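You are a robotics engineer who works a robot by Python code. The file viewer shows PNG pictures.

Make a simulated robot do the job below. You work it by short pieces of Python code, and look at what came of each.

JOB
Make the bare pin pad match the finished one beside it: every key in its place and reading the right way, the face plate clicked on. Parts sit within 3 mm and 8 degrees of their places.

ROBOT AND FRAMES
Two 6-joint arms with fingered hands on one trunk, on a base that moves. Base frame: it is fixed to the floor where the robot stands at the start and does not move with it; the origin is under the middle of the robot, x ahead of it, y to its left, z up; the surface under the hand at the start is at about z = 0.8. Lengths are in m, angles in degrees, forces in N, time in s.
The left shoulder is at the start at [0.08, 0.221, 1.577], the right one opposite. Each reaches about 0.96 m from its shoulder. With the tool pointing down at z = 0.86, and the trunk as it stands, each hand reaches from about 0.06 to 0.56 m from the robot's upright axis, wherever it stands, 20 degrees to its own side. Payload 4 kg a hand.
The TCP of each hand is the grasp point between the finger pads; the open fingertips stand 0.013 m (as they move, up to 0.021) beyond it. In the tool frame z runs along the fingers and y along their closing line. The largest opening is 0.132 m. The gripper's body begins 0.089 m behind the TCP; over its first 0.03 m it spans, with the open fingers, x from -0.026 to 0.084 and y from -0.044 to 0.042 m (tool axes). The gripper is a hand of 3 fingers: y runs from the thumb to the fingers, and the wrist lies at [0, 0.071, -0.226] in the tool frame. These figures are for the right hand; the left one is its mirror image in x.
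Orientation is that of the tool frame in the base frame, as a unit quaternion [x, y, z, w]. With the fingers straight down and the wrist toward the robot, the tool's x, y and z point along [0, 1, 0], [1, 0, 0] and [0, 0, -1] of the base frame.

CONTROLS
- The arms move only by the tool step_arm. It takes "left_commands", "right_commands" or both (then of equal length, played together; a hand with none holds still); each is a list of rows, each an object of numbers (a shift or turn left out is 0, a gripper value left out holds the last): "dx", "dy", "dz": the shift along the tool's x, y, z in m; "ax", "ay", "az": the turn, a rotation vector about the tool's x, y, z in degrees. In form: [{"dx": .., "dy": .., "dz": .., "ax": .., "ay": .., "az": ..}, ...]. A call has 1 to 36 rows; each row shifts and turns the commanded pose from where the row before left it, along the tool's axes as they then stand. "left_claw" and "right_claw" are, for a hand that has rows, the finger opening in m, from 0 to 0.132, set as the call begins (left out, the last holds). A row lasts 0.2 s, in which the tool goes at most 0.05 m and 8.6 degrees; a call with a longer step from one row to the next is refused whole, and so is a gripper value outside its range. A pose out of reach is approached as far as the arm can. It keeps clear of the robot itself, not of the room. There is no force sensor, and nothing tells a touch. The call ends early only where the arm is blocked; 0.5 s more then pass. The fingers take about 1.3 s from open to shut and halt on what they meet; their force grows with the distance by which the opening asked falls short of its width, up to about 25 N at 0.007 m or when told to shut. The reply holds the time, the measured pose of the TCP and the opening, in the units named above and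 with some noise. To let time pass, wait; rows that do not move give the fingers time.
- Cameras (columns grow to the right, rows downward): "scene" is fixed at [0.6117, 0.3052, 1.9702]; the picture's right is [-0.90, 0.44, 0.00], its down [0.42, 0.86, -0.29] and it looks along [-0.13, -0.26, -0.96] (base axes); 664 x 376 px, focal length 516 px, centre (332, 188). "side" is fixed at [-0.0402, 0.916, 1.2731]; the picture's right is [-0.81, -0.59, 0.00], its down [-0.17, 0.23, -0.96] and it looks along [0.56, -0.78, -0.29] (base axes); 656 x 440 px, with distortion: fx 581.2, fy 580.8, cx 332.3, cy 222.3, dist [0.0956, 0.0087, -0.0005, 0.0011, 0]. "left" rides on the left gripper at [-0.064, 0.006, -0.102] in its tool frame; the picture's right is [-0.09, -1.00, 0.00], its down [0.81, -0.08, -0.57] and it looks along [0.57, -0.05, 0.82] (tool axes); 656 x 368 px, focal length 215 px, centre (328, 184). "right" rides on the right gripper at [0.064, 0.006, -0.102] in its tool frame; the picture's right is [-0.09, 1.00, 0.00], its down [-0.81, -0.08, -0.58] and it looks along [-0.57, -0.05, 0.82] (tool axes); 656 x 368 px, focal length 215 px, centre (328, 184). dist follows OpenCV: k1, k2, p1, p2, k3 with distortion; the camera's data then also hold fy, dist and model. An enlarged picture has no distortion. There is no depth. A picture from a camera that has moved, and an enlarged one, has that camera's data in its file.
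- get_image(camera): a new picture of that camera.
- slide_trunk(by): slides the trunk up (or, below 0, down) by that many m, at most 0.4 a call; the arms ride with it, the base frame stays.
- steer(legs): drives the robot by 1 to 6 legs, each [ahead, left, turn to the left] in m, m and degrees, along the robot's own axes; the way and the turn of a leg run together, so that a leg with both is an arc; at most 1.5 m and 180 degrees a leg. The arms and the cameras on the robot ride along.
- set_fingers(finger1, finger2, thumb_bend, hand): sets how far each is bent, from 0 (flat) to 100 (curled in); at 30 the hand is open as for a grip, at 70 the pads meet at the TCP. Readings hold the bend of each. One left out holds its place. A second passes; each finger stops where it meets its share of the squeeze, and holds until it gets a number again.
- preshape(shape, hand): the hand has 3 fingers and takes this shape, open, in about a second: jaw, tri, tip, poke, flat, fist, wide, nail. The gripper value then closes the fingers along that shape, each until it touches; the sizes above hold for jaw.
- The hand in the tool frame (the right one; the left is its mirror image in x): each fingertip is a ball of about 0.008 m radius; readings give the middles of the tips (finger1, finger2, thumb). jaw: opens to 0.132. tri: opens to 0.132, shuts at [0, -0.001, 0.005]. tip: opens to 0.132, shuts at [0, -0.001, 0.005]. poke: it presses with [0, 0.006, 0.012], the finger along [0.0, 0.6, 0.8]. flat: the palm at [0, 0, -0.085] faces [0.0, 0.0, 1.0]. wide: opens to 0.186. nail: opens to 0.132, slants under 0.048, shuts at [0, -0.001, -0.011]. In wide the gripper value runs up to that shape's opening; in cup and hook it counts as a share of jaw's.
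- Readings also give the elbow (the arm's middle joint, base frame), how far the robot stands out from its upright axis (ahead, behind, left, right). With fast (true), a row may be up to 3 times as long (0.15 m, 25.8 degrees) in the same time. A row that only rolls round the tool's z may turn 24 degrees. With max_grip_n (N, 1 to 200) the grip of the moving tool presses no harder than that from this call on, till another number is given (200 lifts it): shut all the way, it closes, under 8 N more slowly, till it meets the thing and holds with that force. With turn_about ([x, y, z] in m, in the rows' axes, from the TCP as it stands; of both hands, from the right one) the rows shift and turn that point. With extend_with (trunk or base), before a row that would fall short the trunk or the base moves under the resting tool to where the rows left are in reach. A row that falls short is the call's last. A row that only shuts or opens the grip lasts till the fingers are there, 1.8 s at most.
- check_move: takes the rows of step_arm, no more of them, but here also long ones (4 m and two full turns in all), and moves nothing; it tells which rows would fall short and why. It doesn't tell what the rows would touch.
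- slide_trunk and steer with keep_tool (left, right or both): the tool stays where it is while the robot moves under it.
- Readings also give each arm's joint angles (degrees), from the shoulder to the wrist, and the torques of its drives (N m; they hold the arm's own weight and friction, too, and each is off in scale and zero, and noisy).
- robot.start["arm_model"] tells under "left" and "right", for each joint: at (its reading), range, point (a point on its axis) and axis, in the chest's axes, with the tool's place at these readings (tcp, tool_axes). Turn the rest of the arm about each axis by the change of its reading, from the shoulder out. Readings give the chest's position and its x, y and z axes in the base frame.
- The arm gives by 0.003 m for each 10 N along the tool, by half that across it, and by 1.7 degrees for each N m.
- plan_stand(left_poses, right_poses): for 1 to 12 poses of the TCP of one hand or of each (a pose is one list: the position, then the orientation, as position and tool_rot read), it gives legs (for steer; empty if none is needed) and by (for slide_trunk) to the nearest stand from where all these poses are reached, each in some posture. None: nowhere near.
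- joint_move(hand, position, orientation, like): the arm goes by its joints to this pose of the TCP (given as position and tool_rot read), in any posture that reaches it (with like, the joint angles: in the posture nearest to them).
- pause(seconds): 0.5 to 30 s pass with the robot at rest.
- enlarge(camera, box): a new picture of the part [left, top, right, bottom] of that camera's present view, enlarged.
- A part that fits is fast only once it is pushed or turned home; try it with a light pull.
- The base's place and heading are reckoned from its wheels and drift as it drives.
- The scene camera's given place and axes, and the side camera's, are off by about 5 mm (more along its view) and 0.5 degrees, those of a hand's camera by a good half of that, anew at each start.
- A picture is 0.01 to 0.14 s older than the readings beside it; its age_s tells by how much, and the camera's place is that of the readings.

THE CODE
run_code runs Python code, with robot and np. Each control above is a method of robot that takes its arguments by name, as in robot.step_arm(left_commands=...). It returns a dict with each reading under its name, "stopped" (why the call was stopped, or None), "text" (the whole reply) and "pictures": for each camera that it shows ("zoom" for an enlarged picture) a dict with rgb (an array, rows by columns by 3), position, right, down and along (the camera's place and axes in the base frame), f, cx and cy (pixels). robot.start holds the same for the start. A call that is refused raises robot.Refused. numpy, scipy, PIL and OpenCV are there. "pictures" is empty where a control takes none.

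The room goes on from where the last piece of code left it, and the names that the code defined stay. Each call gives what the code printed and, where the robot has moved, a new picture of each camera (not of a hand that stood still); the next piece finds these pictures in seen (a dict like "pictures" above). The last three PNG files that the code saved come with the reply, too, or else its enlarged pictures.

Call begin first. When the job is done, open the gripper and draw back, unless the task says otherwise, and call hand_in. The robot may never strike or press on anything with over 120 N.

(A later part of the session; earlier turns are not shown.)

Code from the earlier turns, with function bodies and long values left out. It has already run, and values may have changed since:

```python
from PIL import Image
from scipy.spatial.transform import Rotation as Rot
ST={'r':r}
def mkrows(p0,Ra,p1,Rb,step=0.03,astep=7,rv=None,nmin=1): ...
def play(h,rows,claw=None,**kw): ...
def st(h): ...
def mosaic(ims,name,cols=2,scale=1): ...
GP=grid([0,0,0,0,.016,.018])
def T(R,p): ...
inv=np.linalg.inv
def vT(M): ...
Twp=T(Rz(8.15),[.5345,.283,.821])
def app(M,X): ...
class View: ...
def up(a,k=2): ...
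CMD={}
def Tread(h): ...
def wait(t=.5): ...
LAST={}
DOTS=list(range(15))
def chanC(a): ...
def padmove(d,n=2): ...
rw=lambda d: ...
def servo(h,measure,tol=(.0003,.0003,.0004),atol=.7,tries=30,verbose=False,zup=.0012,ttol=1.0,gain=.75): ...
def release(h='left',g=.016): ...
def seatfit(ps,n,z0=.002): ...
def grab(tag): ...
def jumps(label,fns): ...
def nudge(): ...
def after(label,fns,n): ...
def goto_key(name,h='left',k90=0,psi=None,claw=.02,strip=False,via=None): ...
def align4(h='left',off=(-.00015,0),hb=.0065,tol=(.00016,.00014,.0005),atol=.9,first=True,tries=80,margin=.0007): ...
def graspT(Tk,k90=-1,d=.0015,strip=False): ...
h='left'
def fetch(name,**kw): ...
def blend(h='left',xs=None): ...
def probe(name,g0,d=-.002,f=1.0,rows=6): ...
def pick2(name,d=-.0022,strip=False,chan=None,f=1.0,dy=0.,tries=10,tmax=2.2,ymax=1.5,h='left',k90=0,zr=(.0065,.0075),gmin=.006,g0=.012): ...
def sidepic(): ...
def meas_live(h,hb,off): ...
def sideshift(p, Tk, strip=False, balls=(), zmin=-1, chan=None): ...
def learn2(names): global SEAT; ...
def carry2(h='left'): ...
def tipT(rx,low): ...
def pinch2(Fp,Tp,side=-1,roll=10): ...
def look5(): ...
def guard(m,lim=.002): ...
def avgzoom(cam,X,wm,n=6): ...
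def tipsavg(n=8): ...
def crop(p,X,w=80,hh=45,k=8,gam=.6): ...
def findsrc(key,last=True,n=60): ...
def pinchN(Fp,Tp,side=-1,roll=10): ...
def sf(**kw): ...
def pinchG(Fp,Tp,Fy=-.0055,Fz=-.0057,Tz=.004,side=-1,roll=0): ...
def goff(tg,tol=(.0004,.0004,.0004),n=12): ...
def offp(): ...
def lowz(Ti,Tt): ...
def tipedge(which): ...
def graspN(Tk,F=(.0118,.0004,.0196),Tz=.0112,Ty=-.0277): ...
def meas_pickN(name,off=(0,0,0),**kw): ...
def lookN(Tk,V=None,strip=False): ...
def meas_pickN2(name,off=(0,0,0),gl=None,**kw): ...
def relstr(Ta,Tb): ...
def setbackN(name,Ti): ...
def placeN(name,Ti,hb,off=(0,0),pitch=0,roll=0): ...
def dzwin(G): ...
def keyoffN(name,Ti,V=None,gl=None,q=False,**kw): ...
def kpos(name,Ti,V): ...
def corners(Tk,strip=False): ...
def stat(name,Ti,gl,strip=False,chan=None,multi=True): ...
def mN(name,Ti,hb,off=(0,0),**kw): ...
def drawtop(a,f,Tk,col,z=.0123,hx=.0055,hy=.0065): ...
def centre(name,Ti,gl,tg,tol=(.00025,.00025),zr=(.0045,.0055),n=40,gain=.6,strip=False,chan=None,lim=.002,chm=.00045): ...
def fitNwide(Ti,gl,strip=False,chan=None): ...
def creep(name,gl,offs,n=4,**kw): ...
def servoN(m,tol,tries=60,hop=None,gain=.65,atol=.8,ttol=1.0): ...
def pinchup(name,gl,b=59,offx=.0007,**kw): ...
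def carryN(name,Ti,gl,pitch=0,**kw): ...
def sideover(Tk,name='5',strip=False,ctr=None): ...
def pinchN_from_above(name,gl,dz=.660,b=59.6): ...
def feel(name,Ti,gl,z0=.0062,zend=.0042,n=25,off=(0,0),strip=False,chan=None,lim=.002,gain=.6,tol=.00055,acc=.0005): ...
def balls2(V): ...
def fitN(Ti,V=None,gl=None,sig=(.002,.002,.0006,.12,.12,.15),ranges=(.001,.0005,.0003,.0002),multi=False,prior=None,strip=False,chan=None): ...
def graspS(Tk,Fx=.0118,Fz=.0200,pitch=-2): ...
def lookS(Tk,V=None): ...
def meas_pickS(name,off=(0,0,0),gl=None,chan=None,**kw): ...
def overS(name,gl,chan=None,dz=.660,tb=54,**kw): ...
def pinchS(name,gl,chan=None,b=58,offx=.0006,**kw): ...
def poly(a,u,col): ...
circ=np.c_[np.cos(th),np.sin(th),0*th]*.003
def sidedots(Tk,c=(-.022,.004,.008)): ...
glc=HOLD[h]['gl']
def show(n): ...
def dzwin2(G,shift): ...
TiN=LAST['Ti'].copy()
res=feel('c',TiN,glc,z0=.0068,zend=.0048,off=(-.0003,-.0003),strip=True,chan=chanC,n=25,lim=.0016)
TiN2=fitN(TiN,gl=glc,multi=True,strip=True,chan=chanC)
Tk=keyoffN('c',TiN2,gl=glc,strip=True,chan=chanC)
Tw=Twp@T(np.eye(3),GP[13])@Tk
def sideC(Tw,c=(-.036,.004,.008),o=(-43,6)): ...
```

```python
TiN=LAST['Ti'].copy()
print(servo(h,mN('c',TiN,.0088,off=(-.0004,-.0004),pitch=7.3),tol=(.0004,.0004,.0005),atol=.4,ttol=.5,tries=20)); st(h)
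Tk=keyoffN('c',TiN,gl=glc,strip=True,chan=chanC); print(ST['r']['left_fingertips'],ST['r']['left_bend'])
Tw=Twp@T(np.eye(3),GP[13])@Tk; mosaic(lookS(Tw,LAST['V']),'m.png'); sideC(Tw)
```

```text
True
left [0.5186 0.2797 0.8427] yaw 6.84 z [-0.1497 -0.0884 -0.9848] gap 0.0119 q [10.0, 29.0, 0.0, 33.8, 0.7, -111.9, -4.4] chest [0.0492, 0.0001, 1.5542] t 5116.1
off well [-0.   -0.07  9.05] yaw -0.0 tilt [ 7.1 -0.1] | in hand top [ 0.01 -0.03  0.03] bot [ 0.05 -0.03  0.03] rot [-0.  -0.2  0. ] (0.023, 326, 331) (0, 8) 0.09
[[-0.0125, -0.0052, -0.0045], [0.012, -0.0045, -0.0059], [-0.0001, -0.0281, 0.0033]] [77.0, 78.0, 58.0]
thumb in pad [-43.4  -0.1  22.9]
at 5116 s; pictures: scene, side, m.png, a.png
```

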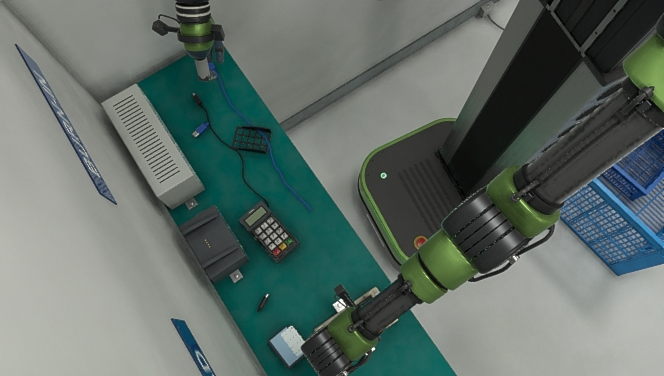

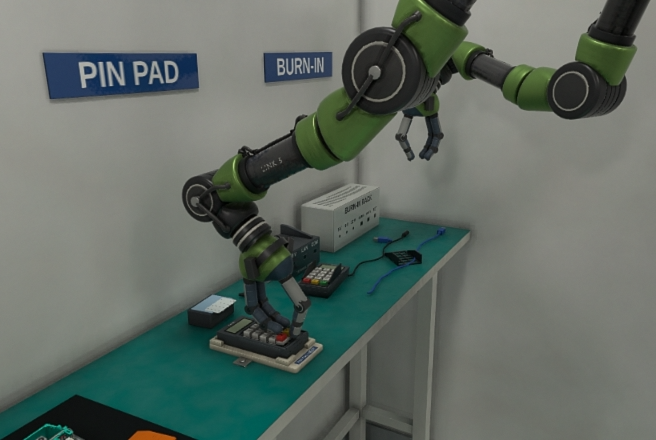

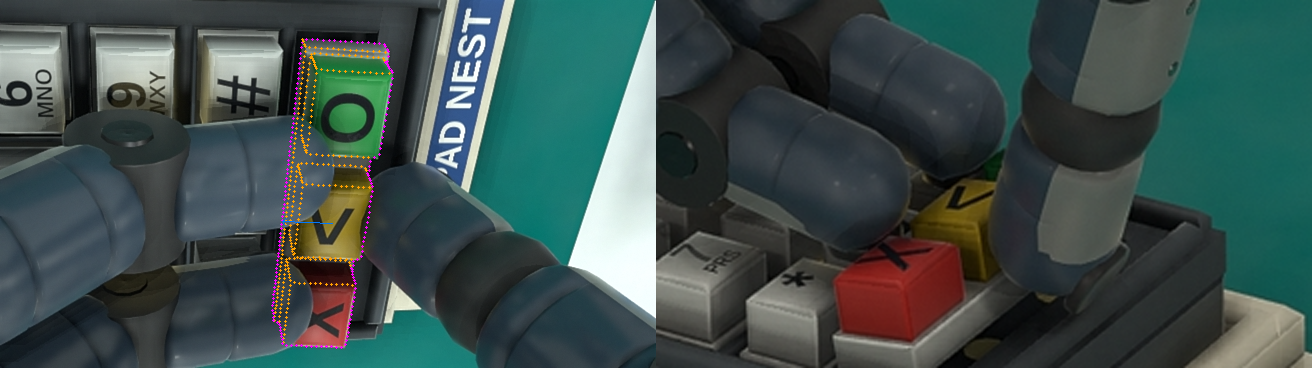

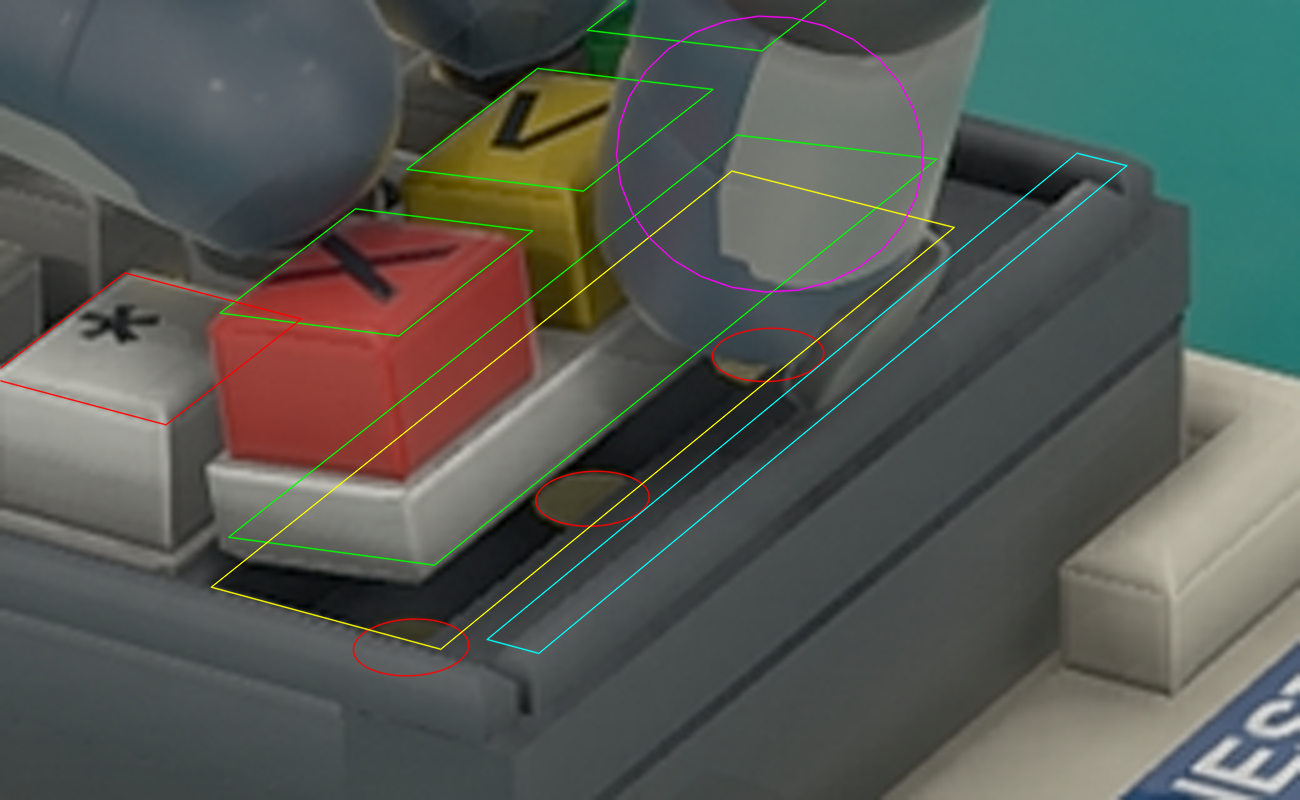

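```python
def feelC(Ti,z0=.0068,zend=.0050,xt=.0061,yt=-.0004,n=25,gain=.55,pmax=12.5):
    zt=z0; T2=Ti; kw=dict(sig=(.002,.002,.0003,.15,.15,.1),prior=Ti,strip=True,chan=chanC)
    for k in range(n):
        V=View(h)
        if sum(V.n)<5 or V.err>.3: raise Exception('pad fit %s %s'%(V.n,V.err))
        x=kpos('c',Ti,V); T2=fitN(T2,V,glc,**kw); e=LAST['e']
        if e[1]<.88*e[2]: T2=fitN(T2,V,glc,multi=True,**kw); e=LAST['e']
        LAST['Ti']=T2; D=inv(Ti)@T2; Tk=inv(Twp)@V.Tt@T2; Tk[:3,3]-=GP[13]; C=corners(Tk,True); E=C[2:].mean(0); ro=np.degrees(vT(Tk)[3:])
        ch=np.linalg.norm(corners(D,True)-corners(np.eye(4),True),axis=1).max()
        print(k,'zt %.1f'%(zt*1000),'hand',np.round(x*1000,2),'ch %.2f'%(ch*1000),'edge',np.round(E*1000,2),'rot',np.round(ro,1),'cz',np.round(C[:,2]*1000,1),e[1:])
        if ro[1]>pmax or ro[1]<1 or abs(ro[0])>2 or e[1]<.6*e[2]: return 'moved'
        if C[2:,2].max()<zend+.0004 and abs(E[1]-yt)<.0006 and abs(E[0]-xt)<.0005: return 'in'
        if k==n-1: return 'not yet'
        if abs(E[0]-xt)<.0005 and abs(E[1]-yt)<.0005 and E[2]<zt+.0004: zt=max(zt-.0004,zend)
        d=(np.array([xt,yt,zt])-E)*gain
        if np.abs(d).max()<.00015: d*=1.8
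        CMD[h]=Tread(h); padmove(d,3)
def chk():
    Tk=keyoffN('c',LAST['Ti'],gl=glc,strip=True,chan=chanC); print(ST['r']['left_fingertips'],ST['r']['left_bend'])
    Tw=Twp@T(np.eye(3),GP[13])@Tk; mosaic(lookS(Tw,LAST['V']),'m.png'); sideC(Tw)
TiN=LAST['Ti'].copy(); print(feelC(TiN,xt=.0059)); chk()
```

```text
0 zt 6.8 hand [-0.   -0.07  9.05] ch 0.01 edge [ 6.3  -0.07  8.26] rot [ 0.1  7.1 -0. ] cz [9.8 9.9 8.2 8.3] (327, 331)
1 zt 6.8 hand [-0.96  0.08  7.92] ch 0.05 edge [5.33 0.09 7.12] rot [ 0.2  7.2 -0.1] cz [8.6 8.8 7.  7.2] (327, 331)
2 zt 6.8 hand [-0.92 -0.35  7.81] ch 0.04 edge [ 5.37 -0.34  7.  ] rot [ 0.2  7.2 -0.1] cz [8.5 8.7 6.9 7.1] (325, 331)
3 zt 6.8 hand [-0.39  0.06  7.68] ch 0.05 edge [5.89 0.08 6.87] rot [ 0.2  7.1 -0.1] cz [8.4 8.5 6.8 7. ] (326, 331)
4 zt 6.4 hand [-0.36 -0.37  7.43] ch 0.07 edge [ 5.92 -0.35  6.59] rot [ 0.1  7.1 -0.1] cz [8.1 8.2 6.5 6.6] (320, 331)
5 zt 6.0 hand [-0.36 -0.36  7.44] ch 0.06 edge [ 5.93 -0.34  6.61] rot [ 0.2  7.1 -0.1] cz [8.1 8.3 6.5 6.7] (319, 331)
6 zt 6.0 hand [-0.35 -0.37  7.44] ch 0.06 edge [ 5.93 -0.35  6.61] rot [ 0.2  7.1 -0.1] cz [8.1 8.3 6.5 6.7] (322, 331)
7 zt 6.0 hand [-0.31 -0.79  7.31] ch 0.20 edge [ 5.95 -0.71  6.42] rot [ 0.3  7.1 -0.1] cz [7.9 8.1 6.3 6.5] (320, 331)
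8 zt 6.0 hand [-1.25 -0.64  6.99] ch 0.18 edge [ 5.02 -0.57  6.12] rot [ 0.2  7.1 -0.1] cz [7.6 7.8 6.  6.2] (323, 331)
9 zt 6.0 hand [-0.94 -0.88  6.98] ch 0.28 edge [ 5.35 -0.75  6.14] rot [ 0.5  7.  -0. ] cz [7.5 7.9 5.9 6.4] (320, 330)
10 zt 6.0 hand [-0.32  0.87  6.7 ] ch 0.45 edge [6.17 0.91 6.  ] rot [0.6 6.  0.1] cz [7.1 7.6 5.7 6.3] (326, 332)
11 zt 6.0 hand [-0.41 -0.12  6.2 ] ch 0.47 edge [5.96 0.02 5.41] rot [0.8 6.5 0.2] cz [6.5 7.2 5.1 5.8] (319, 330)
12 zt 5.6 hand [-0.19 -0.9   5.88] ch 0.47 edge [ 6.21 -0.93  5.12] rot [-0.2  5.6  0.2] cz [6.5 6.2 5.2 5. ] (322, 331)
in
off well [-0.13 -0.93  5.67] yaw 0.2 tilt [5.5 0.3] | in hand top [-0.02  0.03 -0.07] bot [-0.01  0.03 -0.07] rot [-0. -0.  0.] (0.028, 323, 331) (0, 8) 0.09
[[-0.0125, -0.0052, -0.0045], [0.012, -0.005, -0.005], [-0.0001, -0.0281, 0.0033]] [77.0, 78.0, 58.0]
thumb in pad [-43.6  -0.9  19.7]
at 5133 s; pictures: scene, side, m.png, a.png
```

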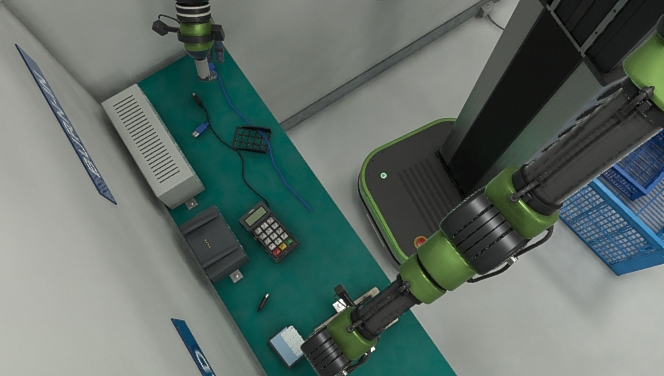

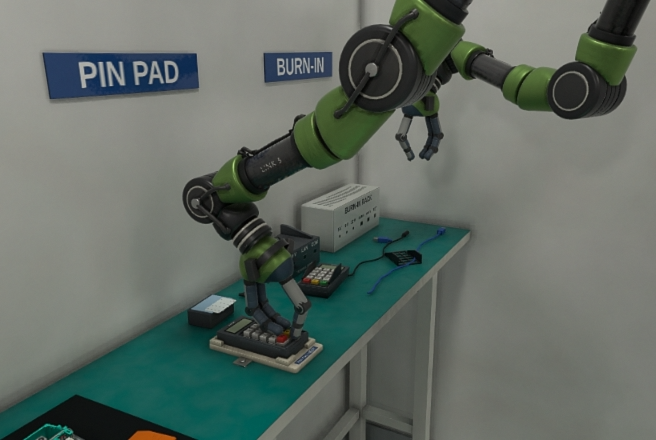

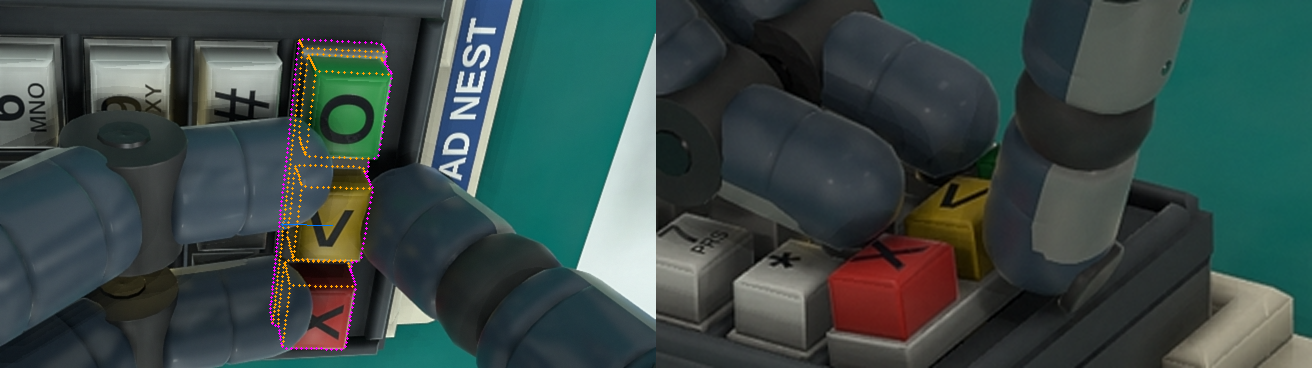

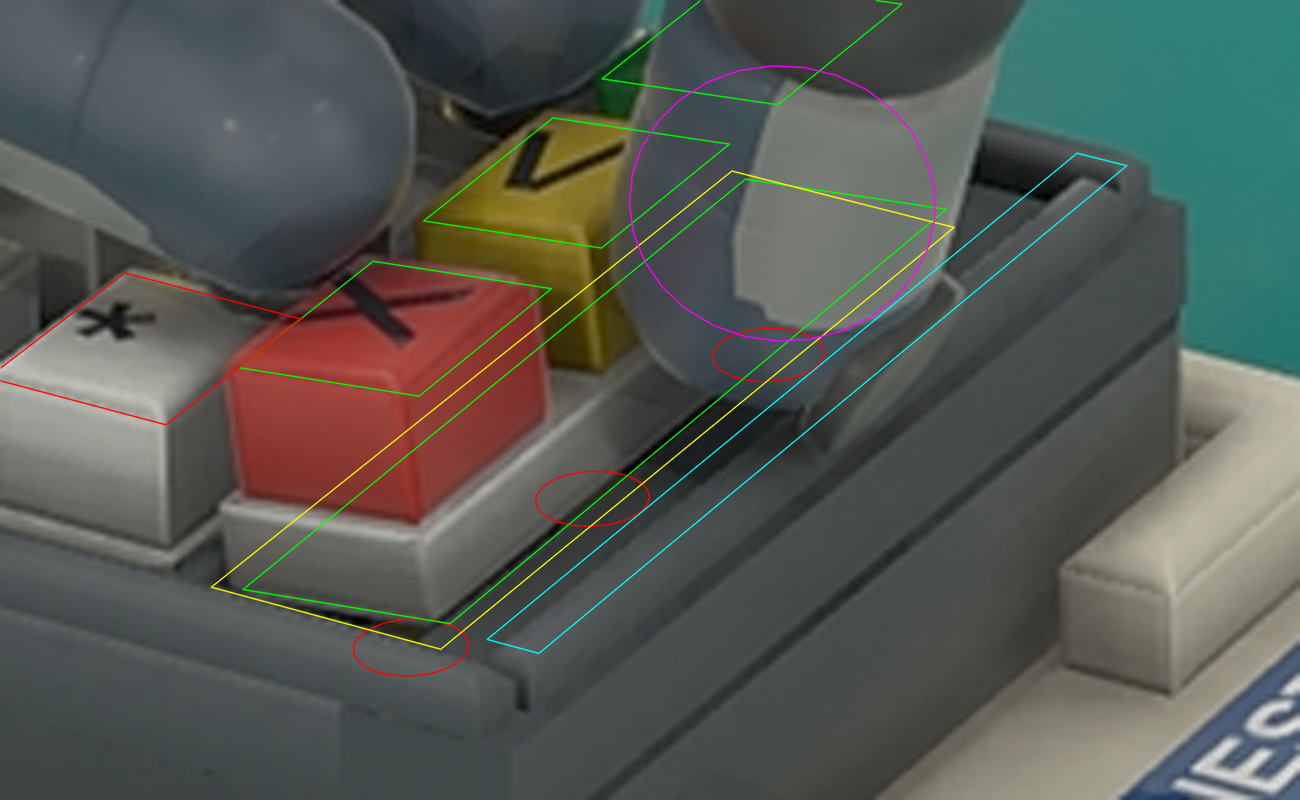

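```python
def feelC(Ti,z0=.0068,zend=.0050,xt=.0061,yt=-.0004,n=25,gain=.55,pmax=12.5,tol=(.0005,.00035)):
    zt=z0; T2=LAST['Ti']; kw=dict(sig=(.002,.002,.0005,.15,.15,.1),prior=Ti,strip=True,chan=chanC)
    for k in range(n):
        V=View(h)
        if sum(V.n)<5 or V.err>.3: raise Exception('pad fit %s %s'%(V.n,V.err))
        x=kpos('c',Ti,V); T2=fitN(T2,V,glc,**kw); e=LAST['e']
        if e[1]<.88*e[2]: T2=fitN(T2,V,glc,multi=True,**kw); e=LAST['e']
        LAST['Ti']=T2; D=inv(Ti)@T2; Tk=inv(Twp)@V.Tt@T2; Tk[:3,3]-=GP[13]; C=corners(Tk,True); E=C[2:].mean(0); ro=np.degrees(vT(Tk)[3:])
        ch=np.linalg.norm(corners(D,True)-corners(np.eye(4),True),axis=1).max()
        print(k,'zt %.1f'%(zt*1000),'hand',np.round(x*1000,2),'ch %.2f'%(ch*1000),'edge',np.round(E*1000,2),'rot',np.round(ro,1),'cz',np.round(C[:,2]*1000,1),e[1:])
        if ro[1]>pmax or ro[1]<0 or abs(ro[0])>2 or e[1]<.6*e[2] or ch>.002: return 'moved'
        okxy=abs(E[0]-xt)<tol[0] and abs(E[1]-yt)<tol[1]
        if C[2:,2].max()<zend+.0004 and okxy: return 'in'
        if k==n-1: return 'not yet'
        if okxy and E[2]<zt+.0004: zt=max(zt-.0004,zend)
        d=(np.array([xt,yt,zt])-E)*gain
        if np.abs(d).max()<.00015: d*=1.8
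        CMD[h]=Tread(h); padmove(d,3)
print(feelC(TiN,z0=.0052,zend=.0045,xt=.0059,yt=-.0004,n=6)); chk()
```

```text
0 zt 5.2 hand [-0.19 -0.9   5.88] ch 0.52 edge [ 6.2  -0.91  5.08] rot [-0.3  5.5  0.2] cz [6.4 6.2 5.2 5. ] (322, 331)
1 zt 5.2 hand [-0.78 -1.02  6.43] ch 2.70 edge [ 6.26 -1.71  5.12] rot [-2.8  3.6  0.7] cz [7.2 4.7 6.4 3.9] (312, 324)
moved
off well [-0.13 -1.69  5.34] yaw 0.6 tilt [3.5 2.7] | in hand top [-0.07  0.08 -0.19] bot [-0.04  0.1  -0.19] rot [ 0.1 -0.1 -0. ] (0.035, 316, 325) (0, 8) 0.09
[[-0.0125, -0.0052, -0.0045], [0.012, -0.005, -0.005], [0.0001, -0.0271, 0.0052]] [77.0, 78.0, 60.0]
thumb in pad [-43.5  -0.9  18.2]
at 5135 s; pictures: scene, side, m.png, a.png
```

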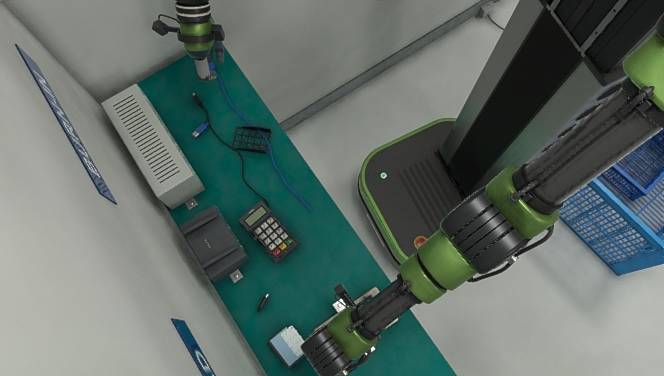

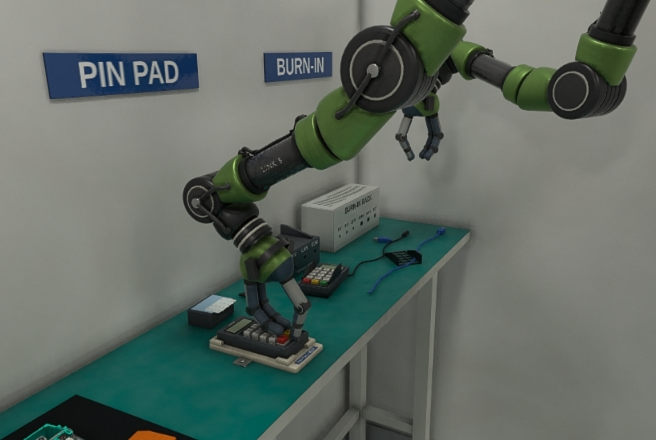

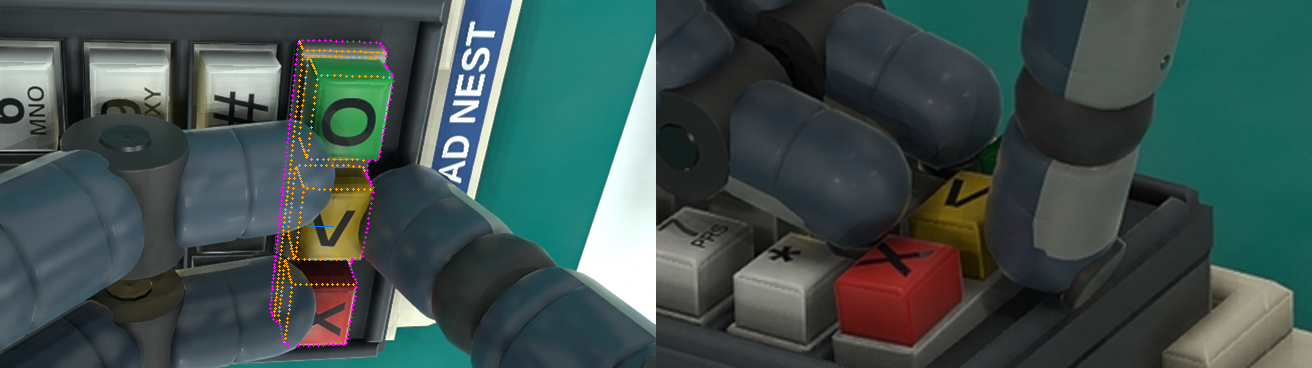

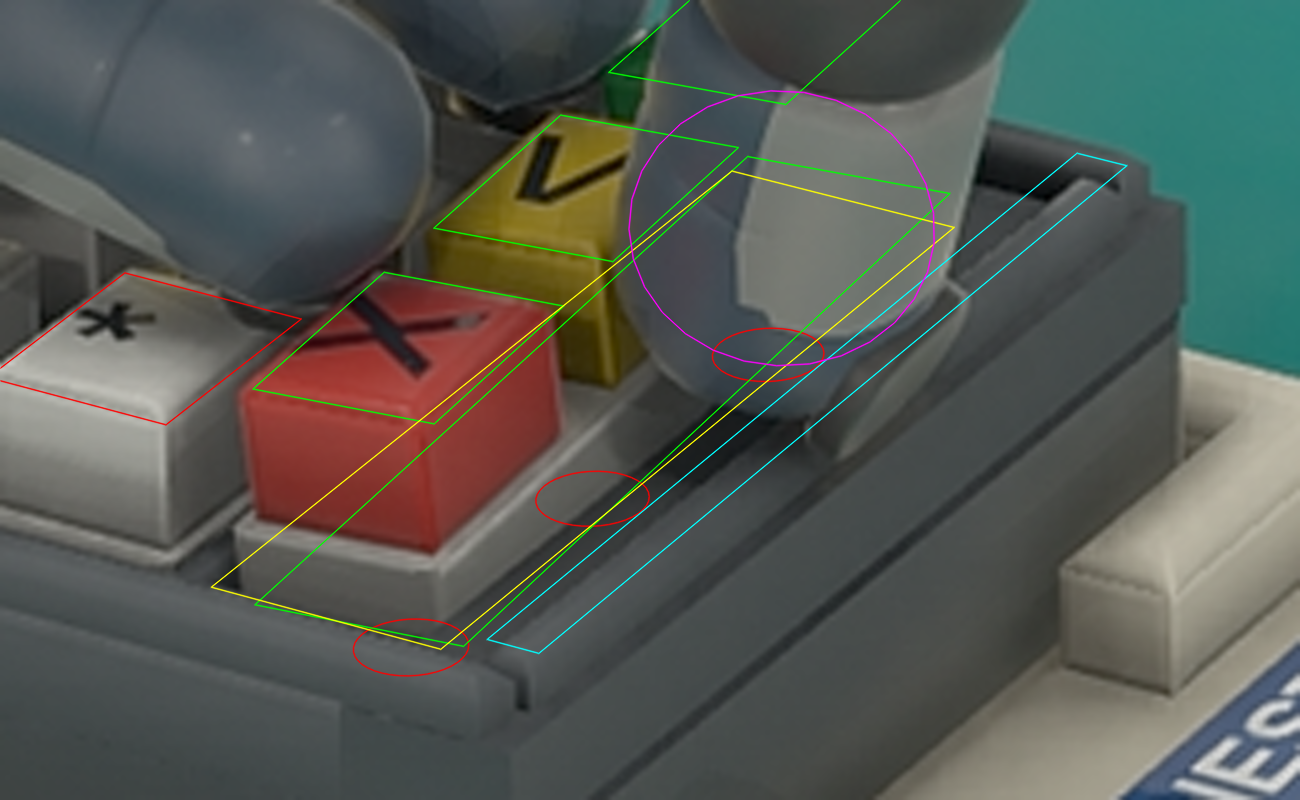

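```python
TiN=LAST['Ti'].copy()
print(feelC(TiN,n=1,z0=.0050,zend=.0045))
CMD[h]=Tread(h); padmove([0,.0009,0],4)
print(feelC(TiN,n=1,z0=.0050,zend=.0045)); chk()
```

```text
0 zt 5.0 hand [-0.13 -1.69  5.34] ch 0.06 edge [ 6.2  -1.6   4.91] rot [-2.7  3.4  0.7] cz [6.9 4.5 6.1 3.7] (317, 325)
moved
0 zt 5.0 hand [ 0.79 -0.83  4.75] ch 1.17 edge [ 6.32 -0.55  4.36] rot [-1.8  5.5  0.1] cz [6.4 4.8 5.2 3.6] (307, 329)
not yet
off well [ 0.01 -0.57  4.99] yaw 0.0 tilt [5.5 1.8] | in hand top [ 0.01 -0.01  0.03] bot [ 0.   -0.02  0.03] rot [-0.  0.  0.] (0.031, 309, 329) (0, 8) 0.08
[[-0.0113, -0.0052, -0.0045], [0.0117, -0.005, -0.0054], [0.0001, -0.0282, 0.0046]] [77.0, 78.0, 59.0]
thumb in pad [-43.6  -0.   18.4]
at 5137 s; pictures: scene, side, m.png, a.png
```

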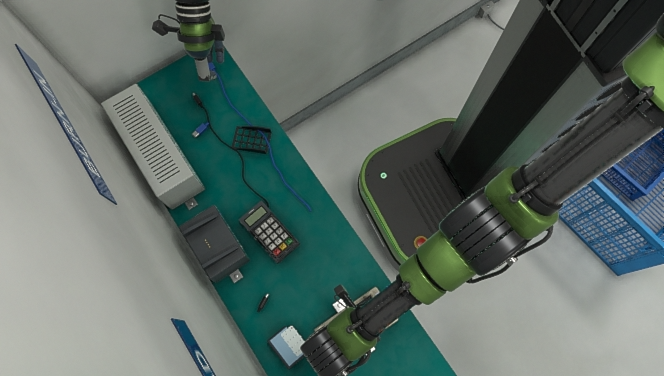

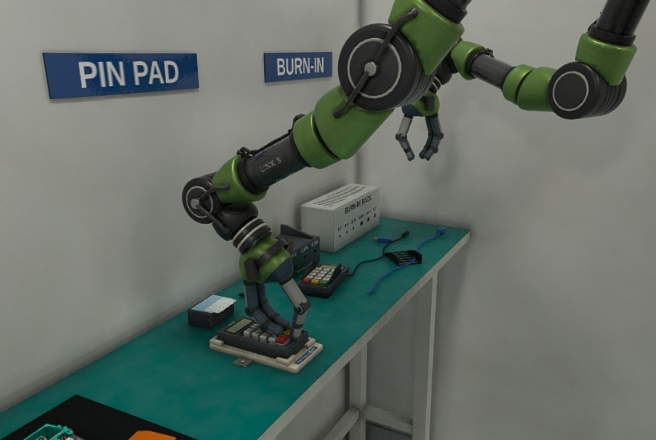

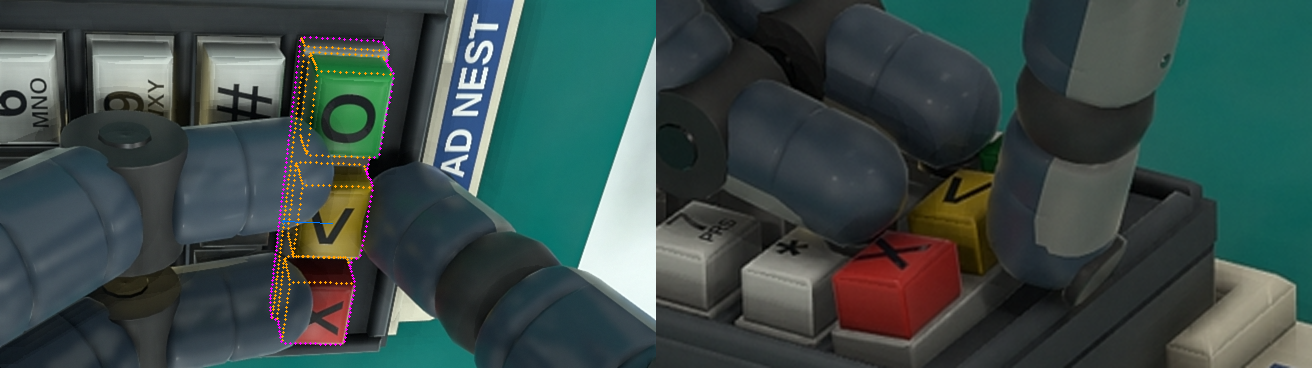

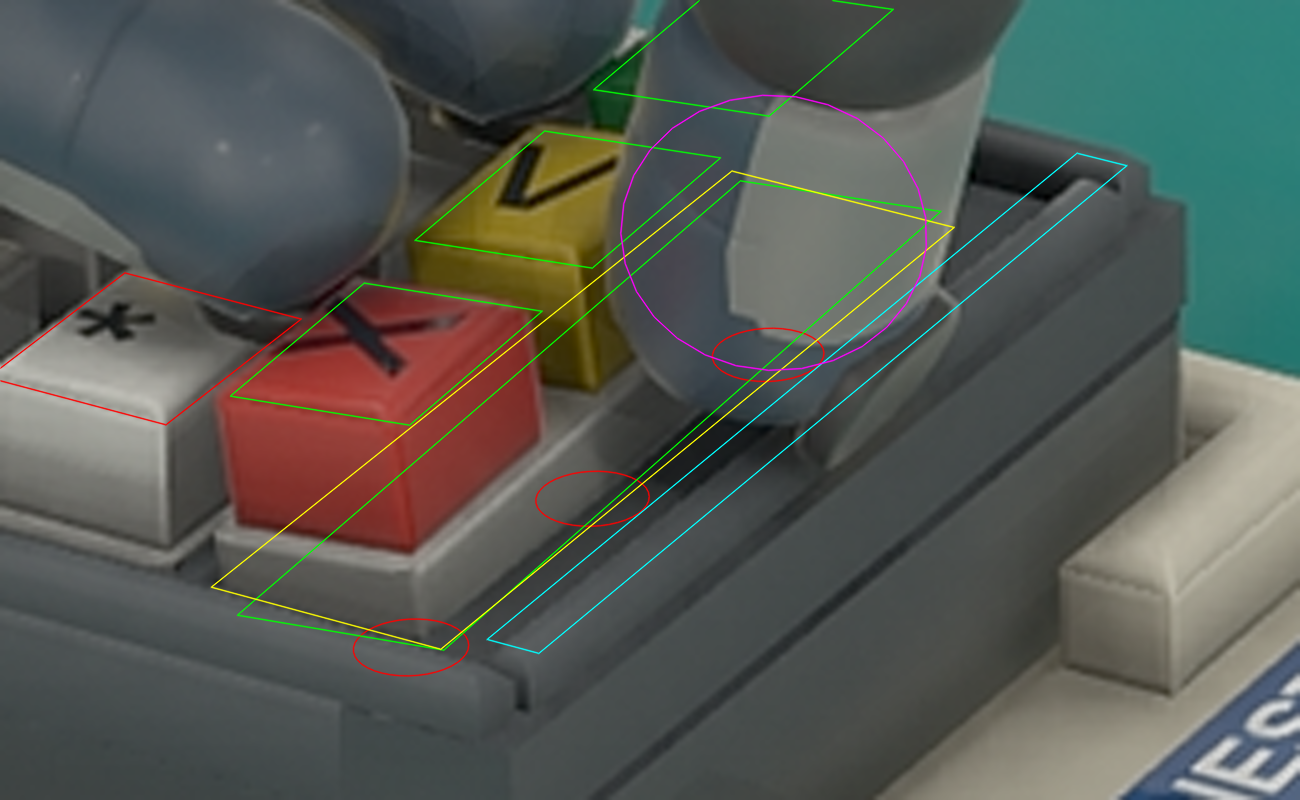

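```python
V=View(h); p=V.z(app(Twp,GP[14]+[0,-.005,.006]),.04); Image.fromarray(up(p['rgb'],2)).save('a.png')
```

```text
at 5137 s; pictures: a.png
```

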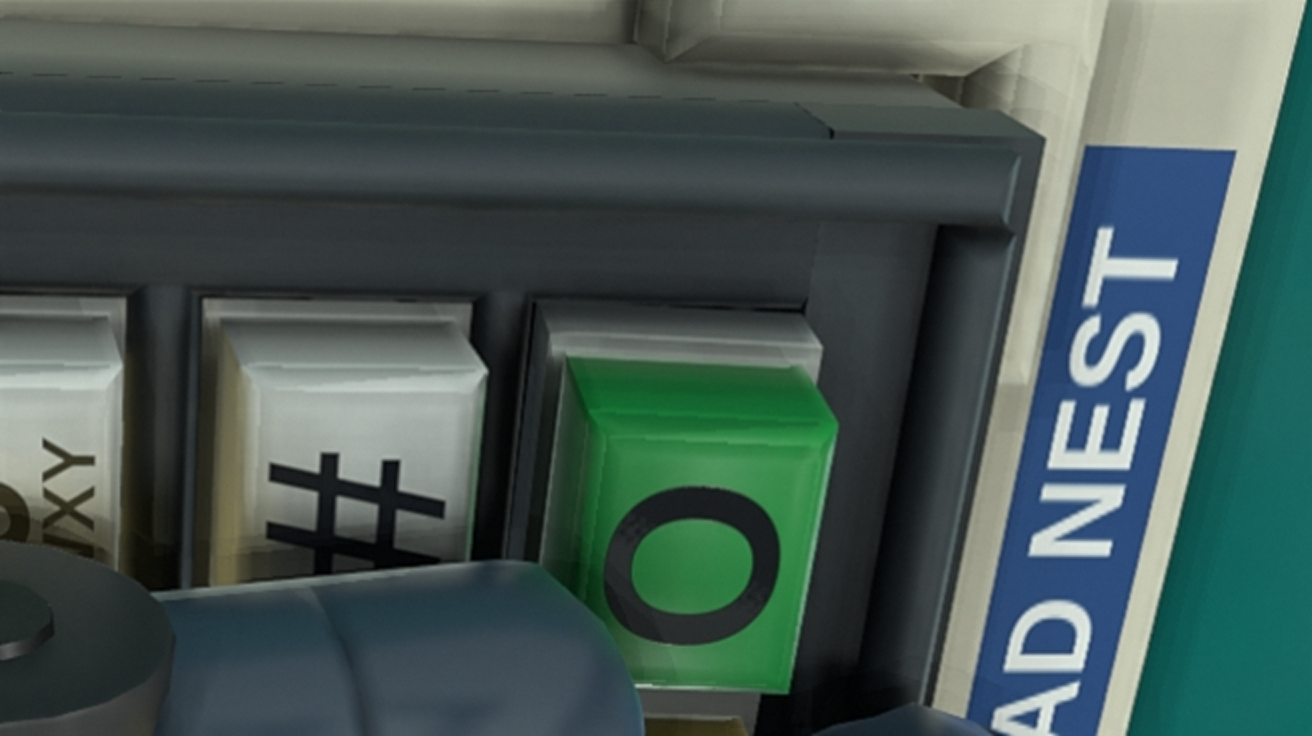

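```python
def turnabout(c,rv,d=(0,0,0),n=4):
    C=Tread(h); CMD[h]=C; off=C[:3,3]-LAST['V'].Tt[:3,3]; cw=app(Twp,c)+off; dR=Rot.from_rotvec(Twp[:3,:3]@np.radians(rv)).as_matrix()
    P=cw+dR@(C[:3,3]-cw)+Twp[:3,:3]@np.array(d); R=dR@C[:3,:3]; r=play(h,mkrows(C[:3,3],C[:3,:3],P,R,nmin=n)+[{}]); CMD[h]=T(R,P); wait(); return r
TiN=LAST['Ti'].copy()
turnabout(GP[13]+[0,.012,.005],[1.2,0,.5],d=(0,.0002,0))
print(feelC(TiN,n=1,z0=.0050,zend=.0045)); chk()
p=LAST['V'].z(app(Twp,GP[14]+[0,-.005,.006]),.04); Image.fromarray(up(p['rgb'],2)).save('m.png')
```

```text
0 zt 5.0 hand [0.19 1.   4.8 ] ch 1.32 edge [5.97 0.82 4.65] rot [-0.   8.2  0.4] cz [6.5 6.5 4.7 4.6] (323, 333)
not yet
off well [-0.29  0.73  5.65] yaw 0.4 tilt [8.3 0.1] | in hand top [ 0.03 -0.04  0.1 ] bot [ 0.01 -0.04  0.1 ] rot [-0.   0.1  0. ] (0.023, 322, 331) (0, 8) 0.1
[[-0.0113, -0.0052, -0.0045], [0.0126, -0.0046, -0.0056], [-0.0006, -0.0282, 0.0027]] [78.0, 78.0, 57.0]
thumb in pad [-43.    0.5  20.2]
at 5138 s; pictures: scene, side, a.png, m.png
```

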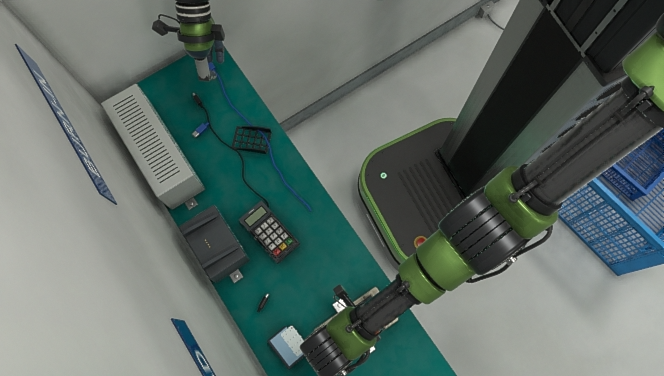

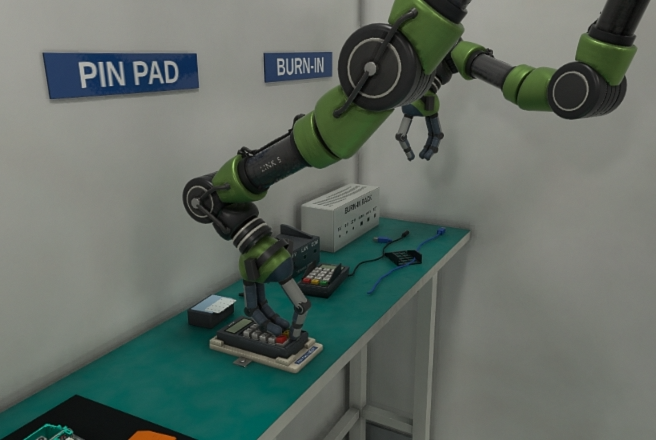

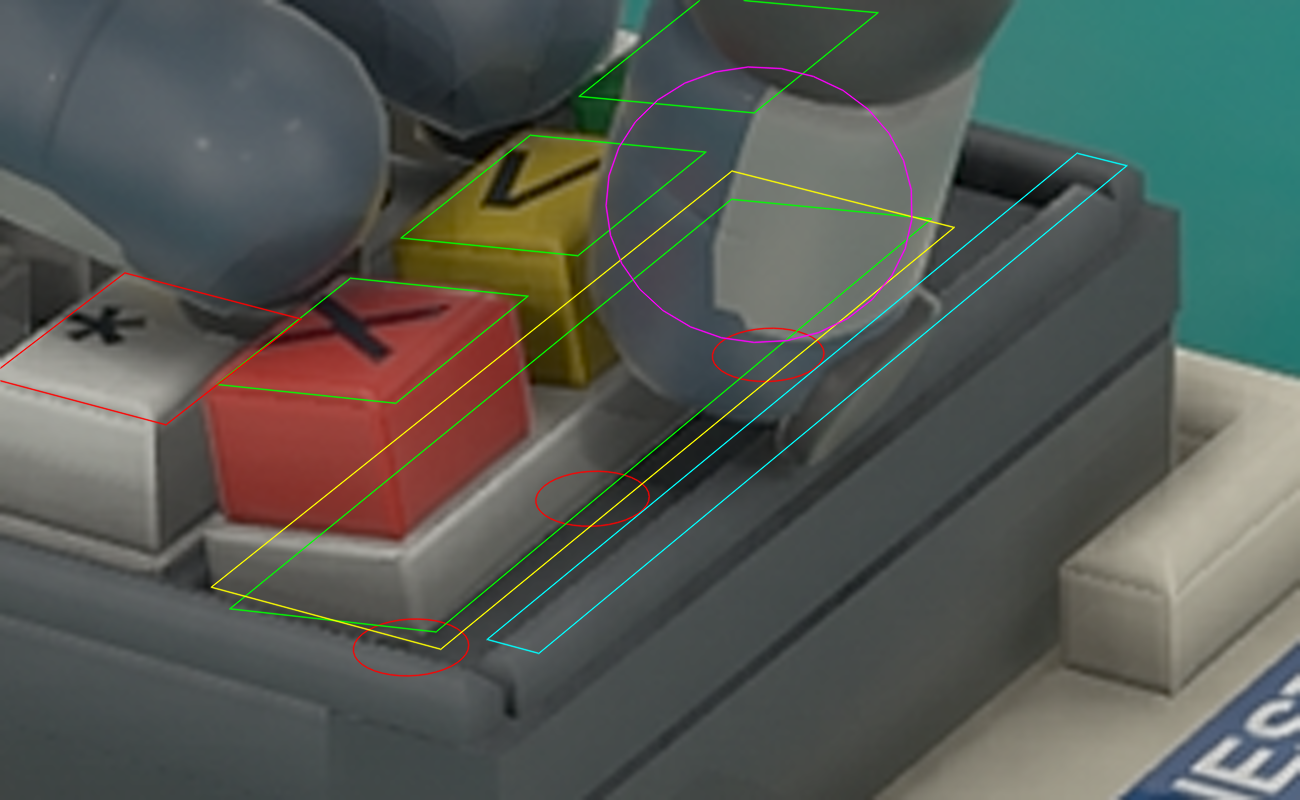

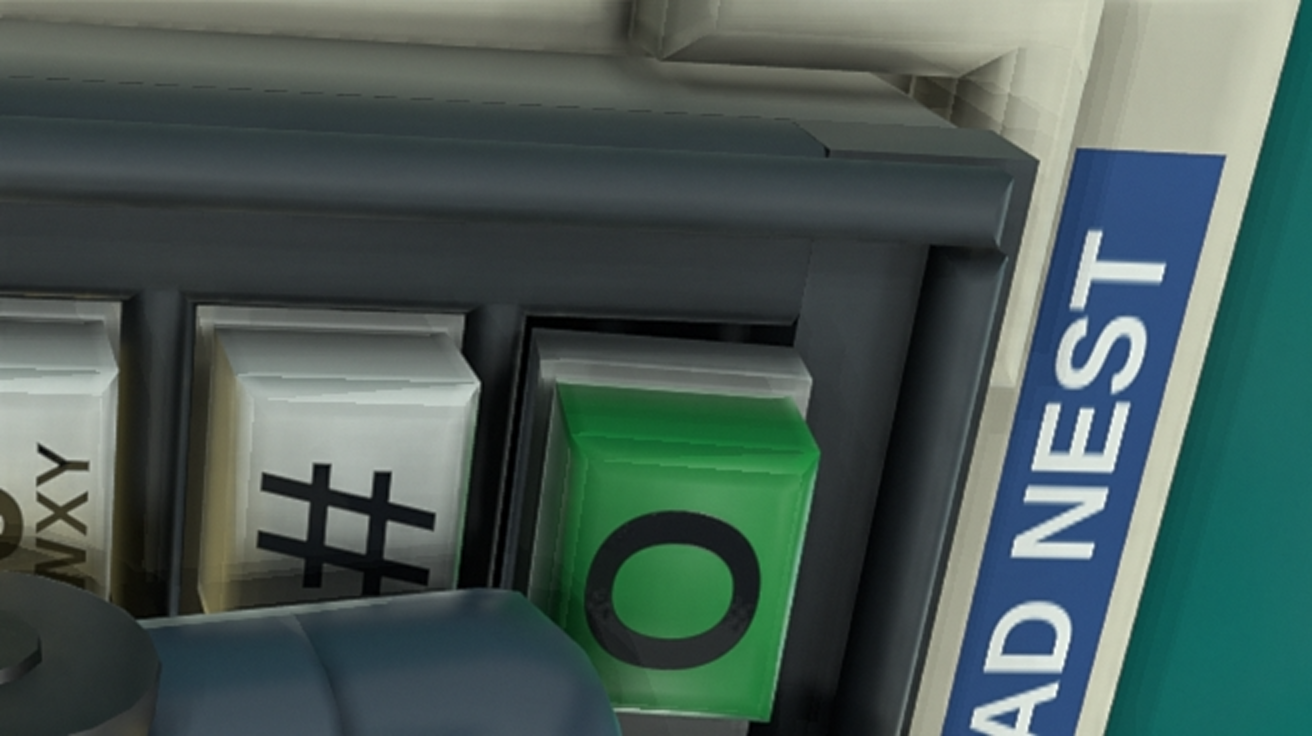

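```python
TiN=LAST['Ti'].copy()
CMD[h]=Tread(h); padmove([.0005,-.0005,.0001],4)
print(feelC(TiN,n=1,z0=.0050,zend=.0045)); chk()
p=LAST['V'].z(app(Twp,GP[14]+[0,-.005,.006]),.04); Image.fromarray(up(p['rgb'],2)).save('m.png')
```

```text
0 zt 5.0 hand [-0.6   0.17  6.56] ch 4.07 edge [7.22 1.48 5.82] rot [ 6.1  3.5 -1.8] cz [3.9 9.3 3.2 8.5] (201, 339)
moved
off well [0.6  1.12 5.58] yaw -0.8 tilt [ 3.6 -3.6] | in hand top [-0.2  -0.07 -0.6 ] bot [-0.22 -0.62 -0.59] rot [-2.5  0.1  0.8] (0.036, 210, 335) (0, 8) 0.11
[[-0.0113, -0.0052, -0.0045], [0.0127, -0.0047, -0.0034], [-0.0007, -0.0279, 0.0054]] [77.0, 77.0, 60.0]
thumb in pad [-43.5  -0.2  18.4]
at 5140 s; pictures: scene, side, a.png, m.png
```

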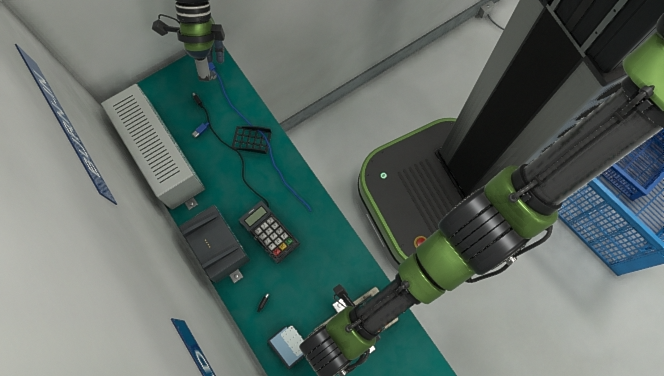

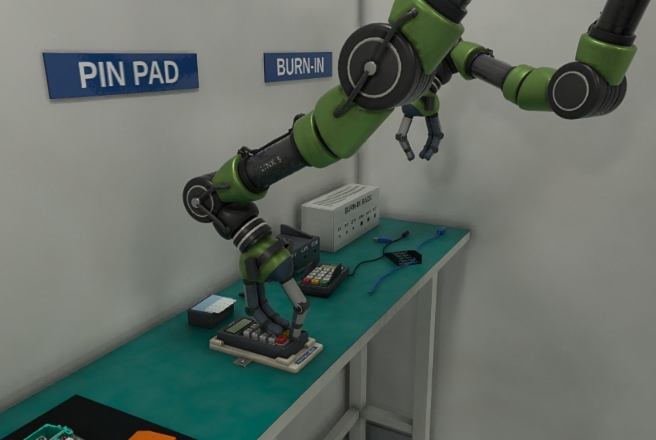

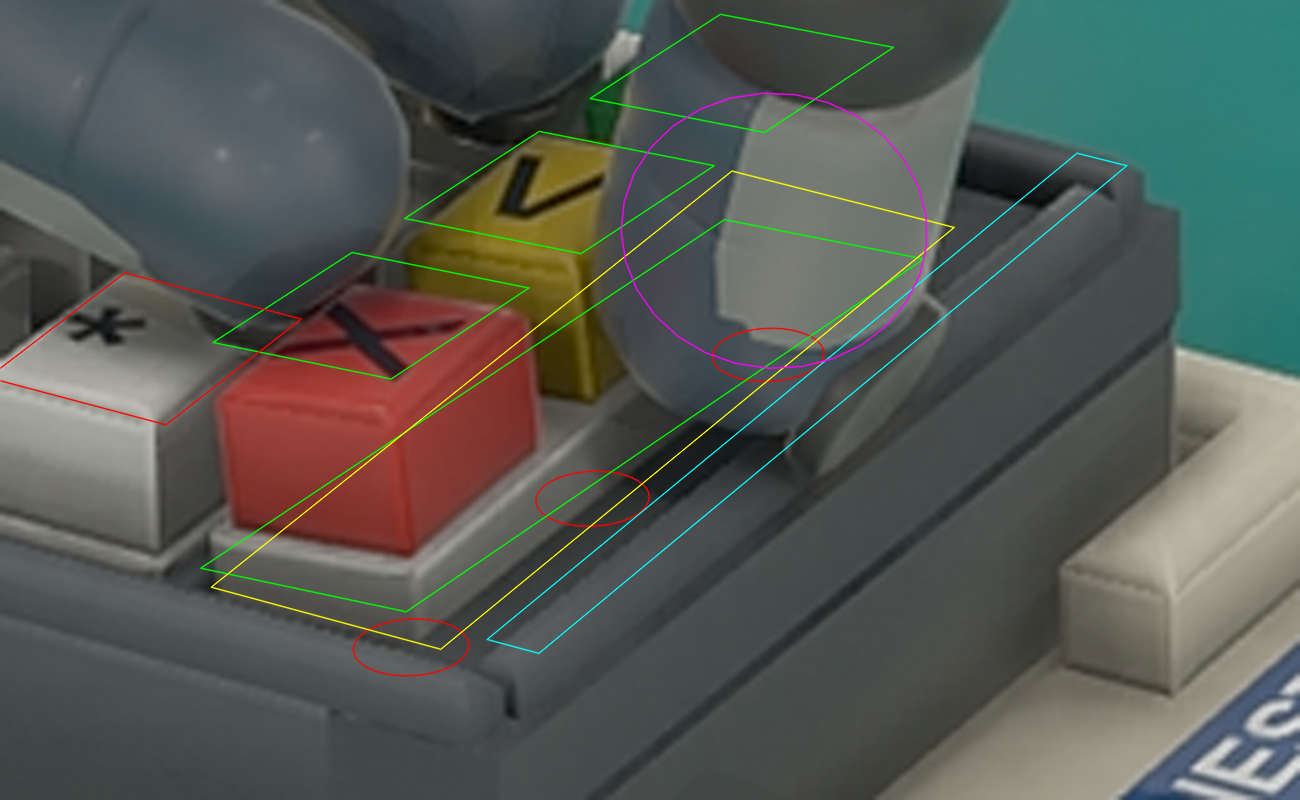

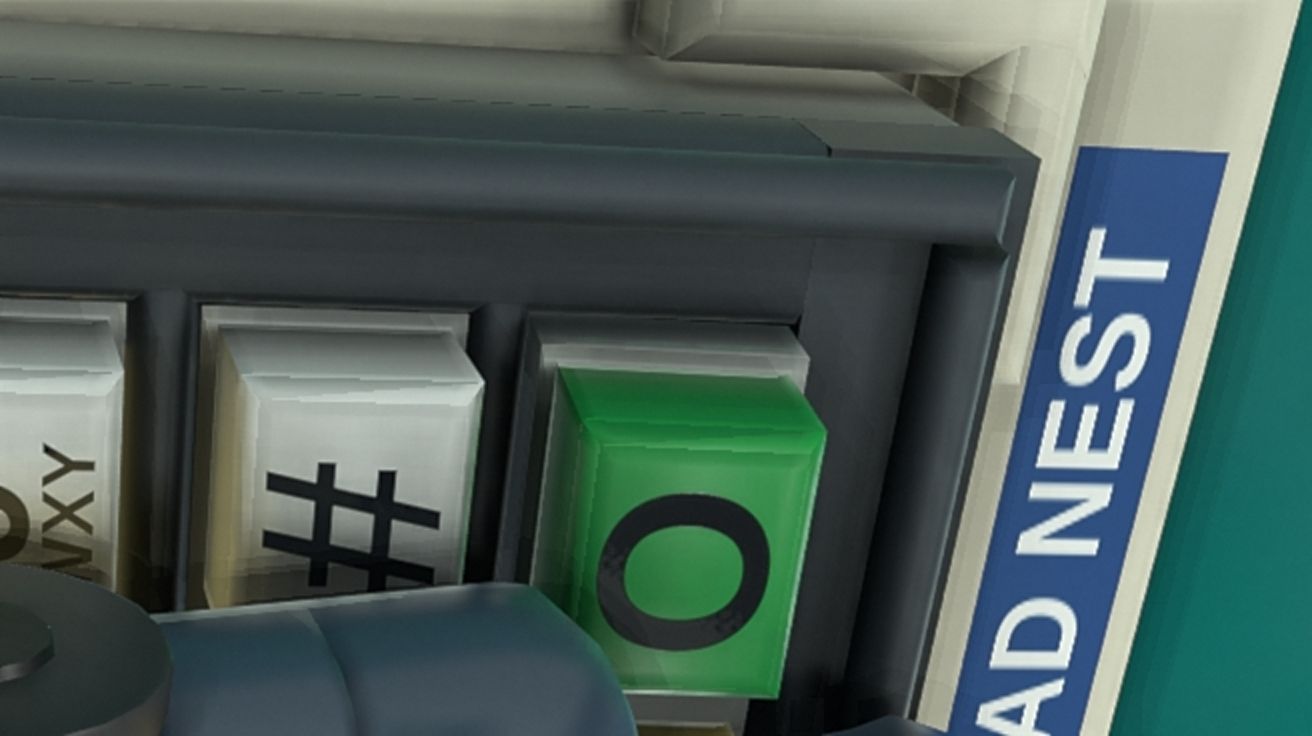

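```python
V=View(h); T0=inv(V.Tt)@Twp@T(Rot.from_rotvec([0,np.radians(4),0]).as_matrix(),GP[13]+[-.0002,-.0005,.005])
T2=fitN(T0,V,glc,multi=True,strip=True,chan=chanC,sig=(.002,.002,.0005,.15,.15,.1)); LAST['Ti']=T2; chk()
Tk=inv(Twp)@V.Tt@T2; print(np.round(corners(Tk,True)*1000,1))
```

```text
off well [ 0.35 -0.31  5.4 ] yaw 0.7 tilt [4.3 0.9] | in hand top [ 0.03 -0.02  0.06] bot [ 0.03 -0.02  0.06] rot [ 0. -0. -0.] (0.039, 315, 334) (0, 8) 0.11
[[-0.0113, -0.0052, -0.0045], [0.0127, -0.0047, -0.0034], [-0.0007, -0.0279, 0.0054]] [77.0, 77.0, 60.0]
thumb in pad [-43.5  -0.2  18.4]
[[-37.7 -25.7   6.2]
 [-38.4  25.    5.4]
 [-25.  -25.6   5.2]
 [-25.7  25.1   4.5]]
at 5140 s; pictures: m.png, a.png
```

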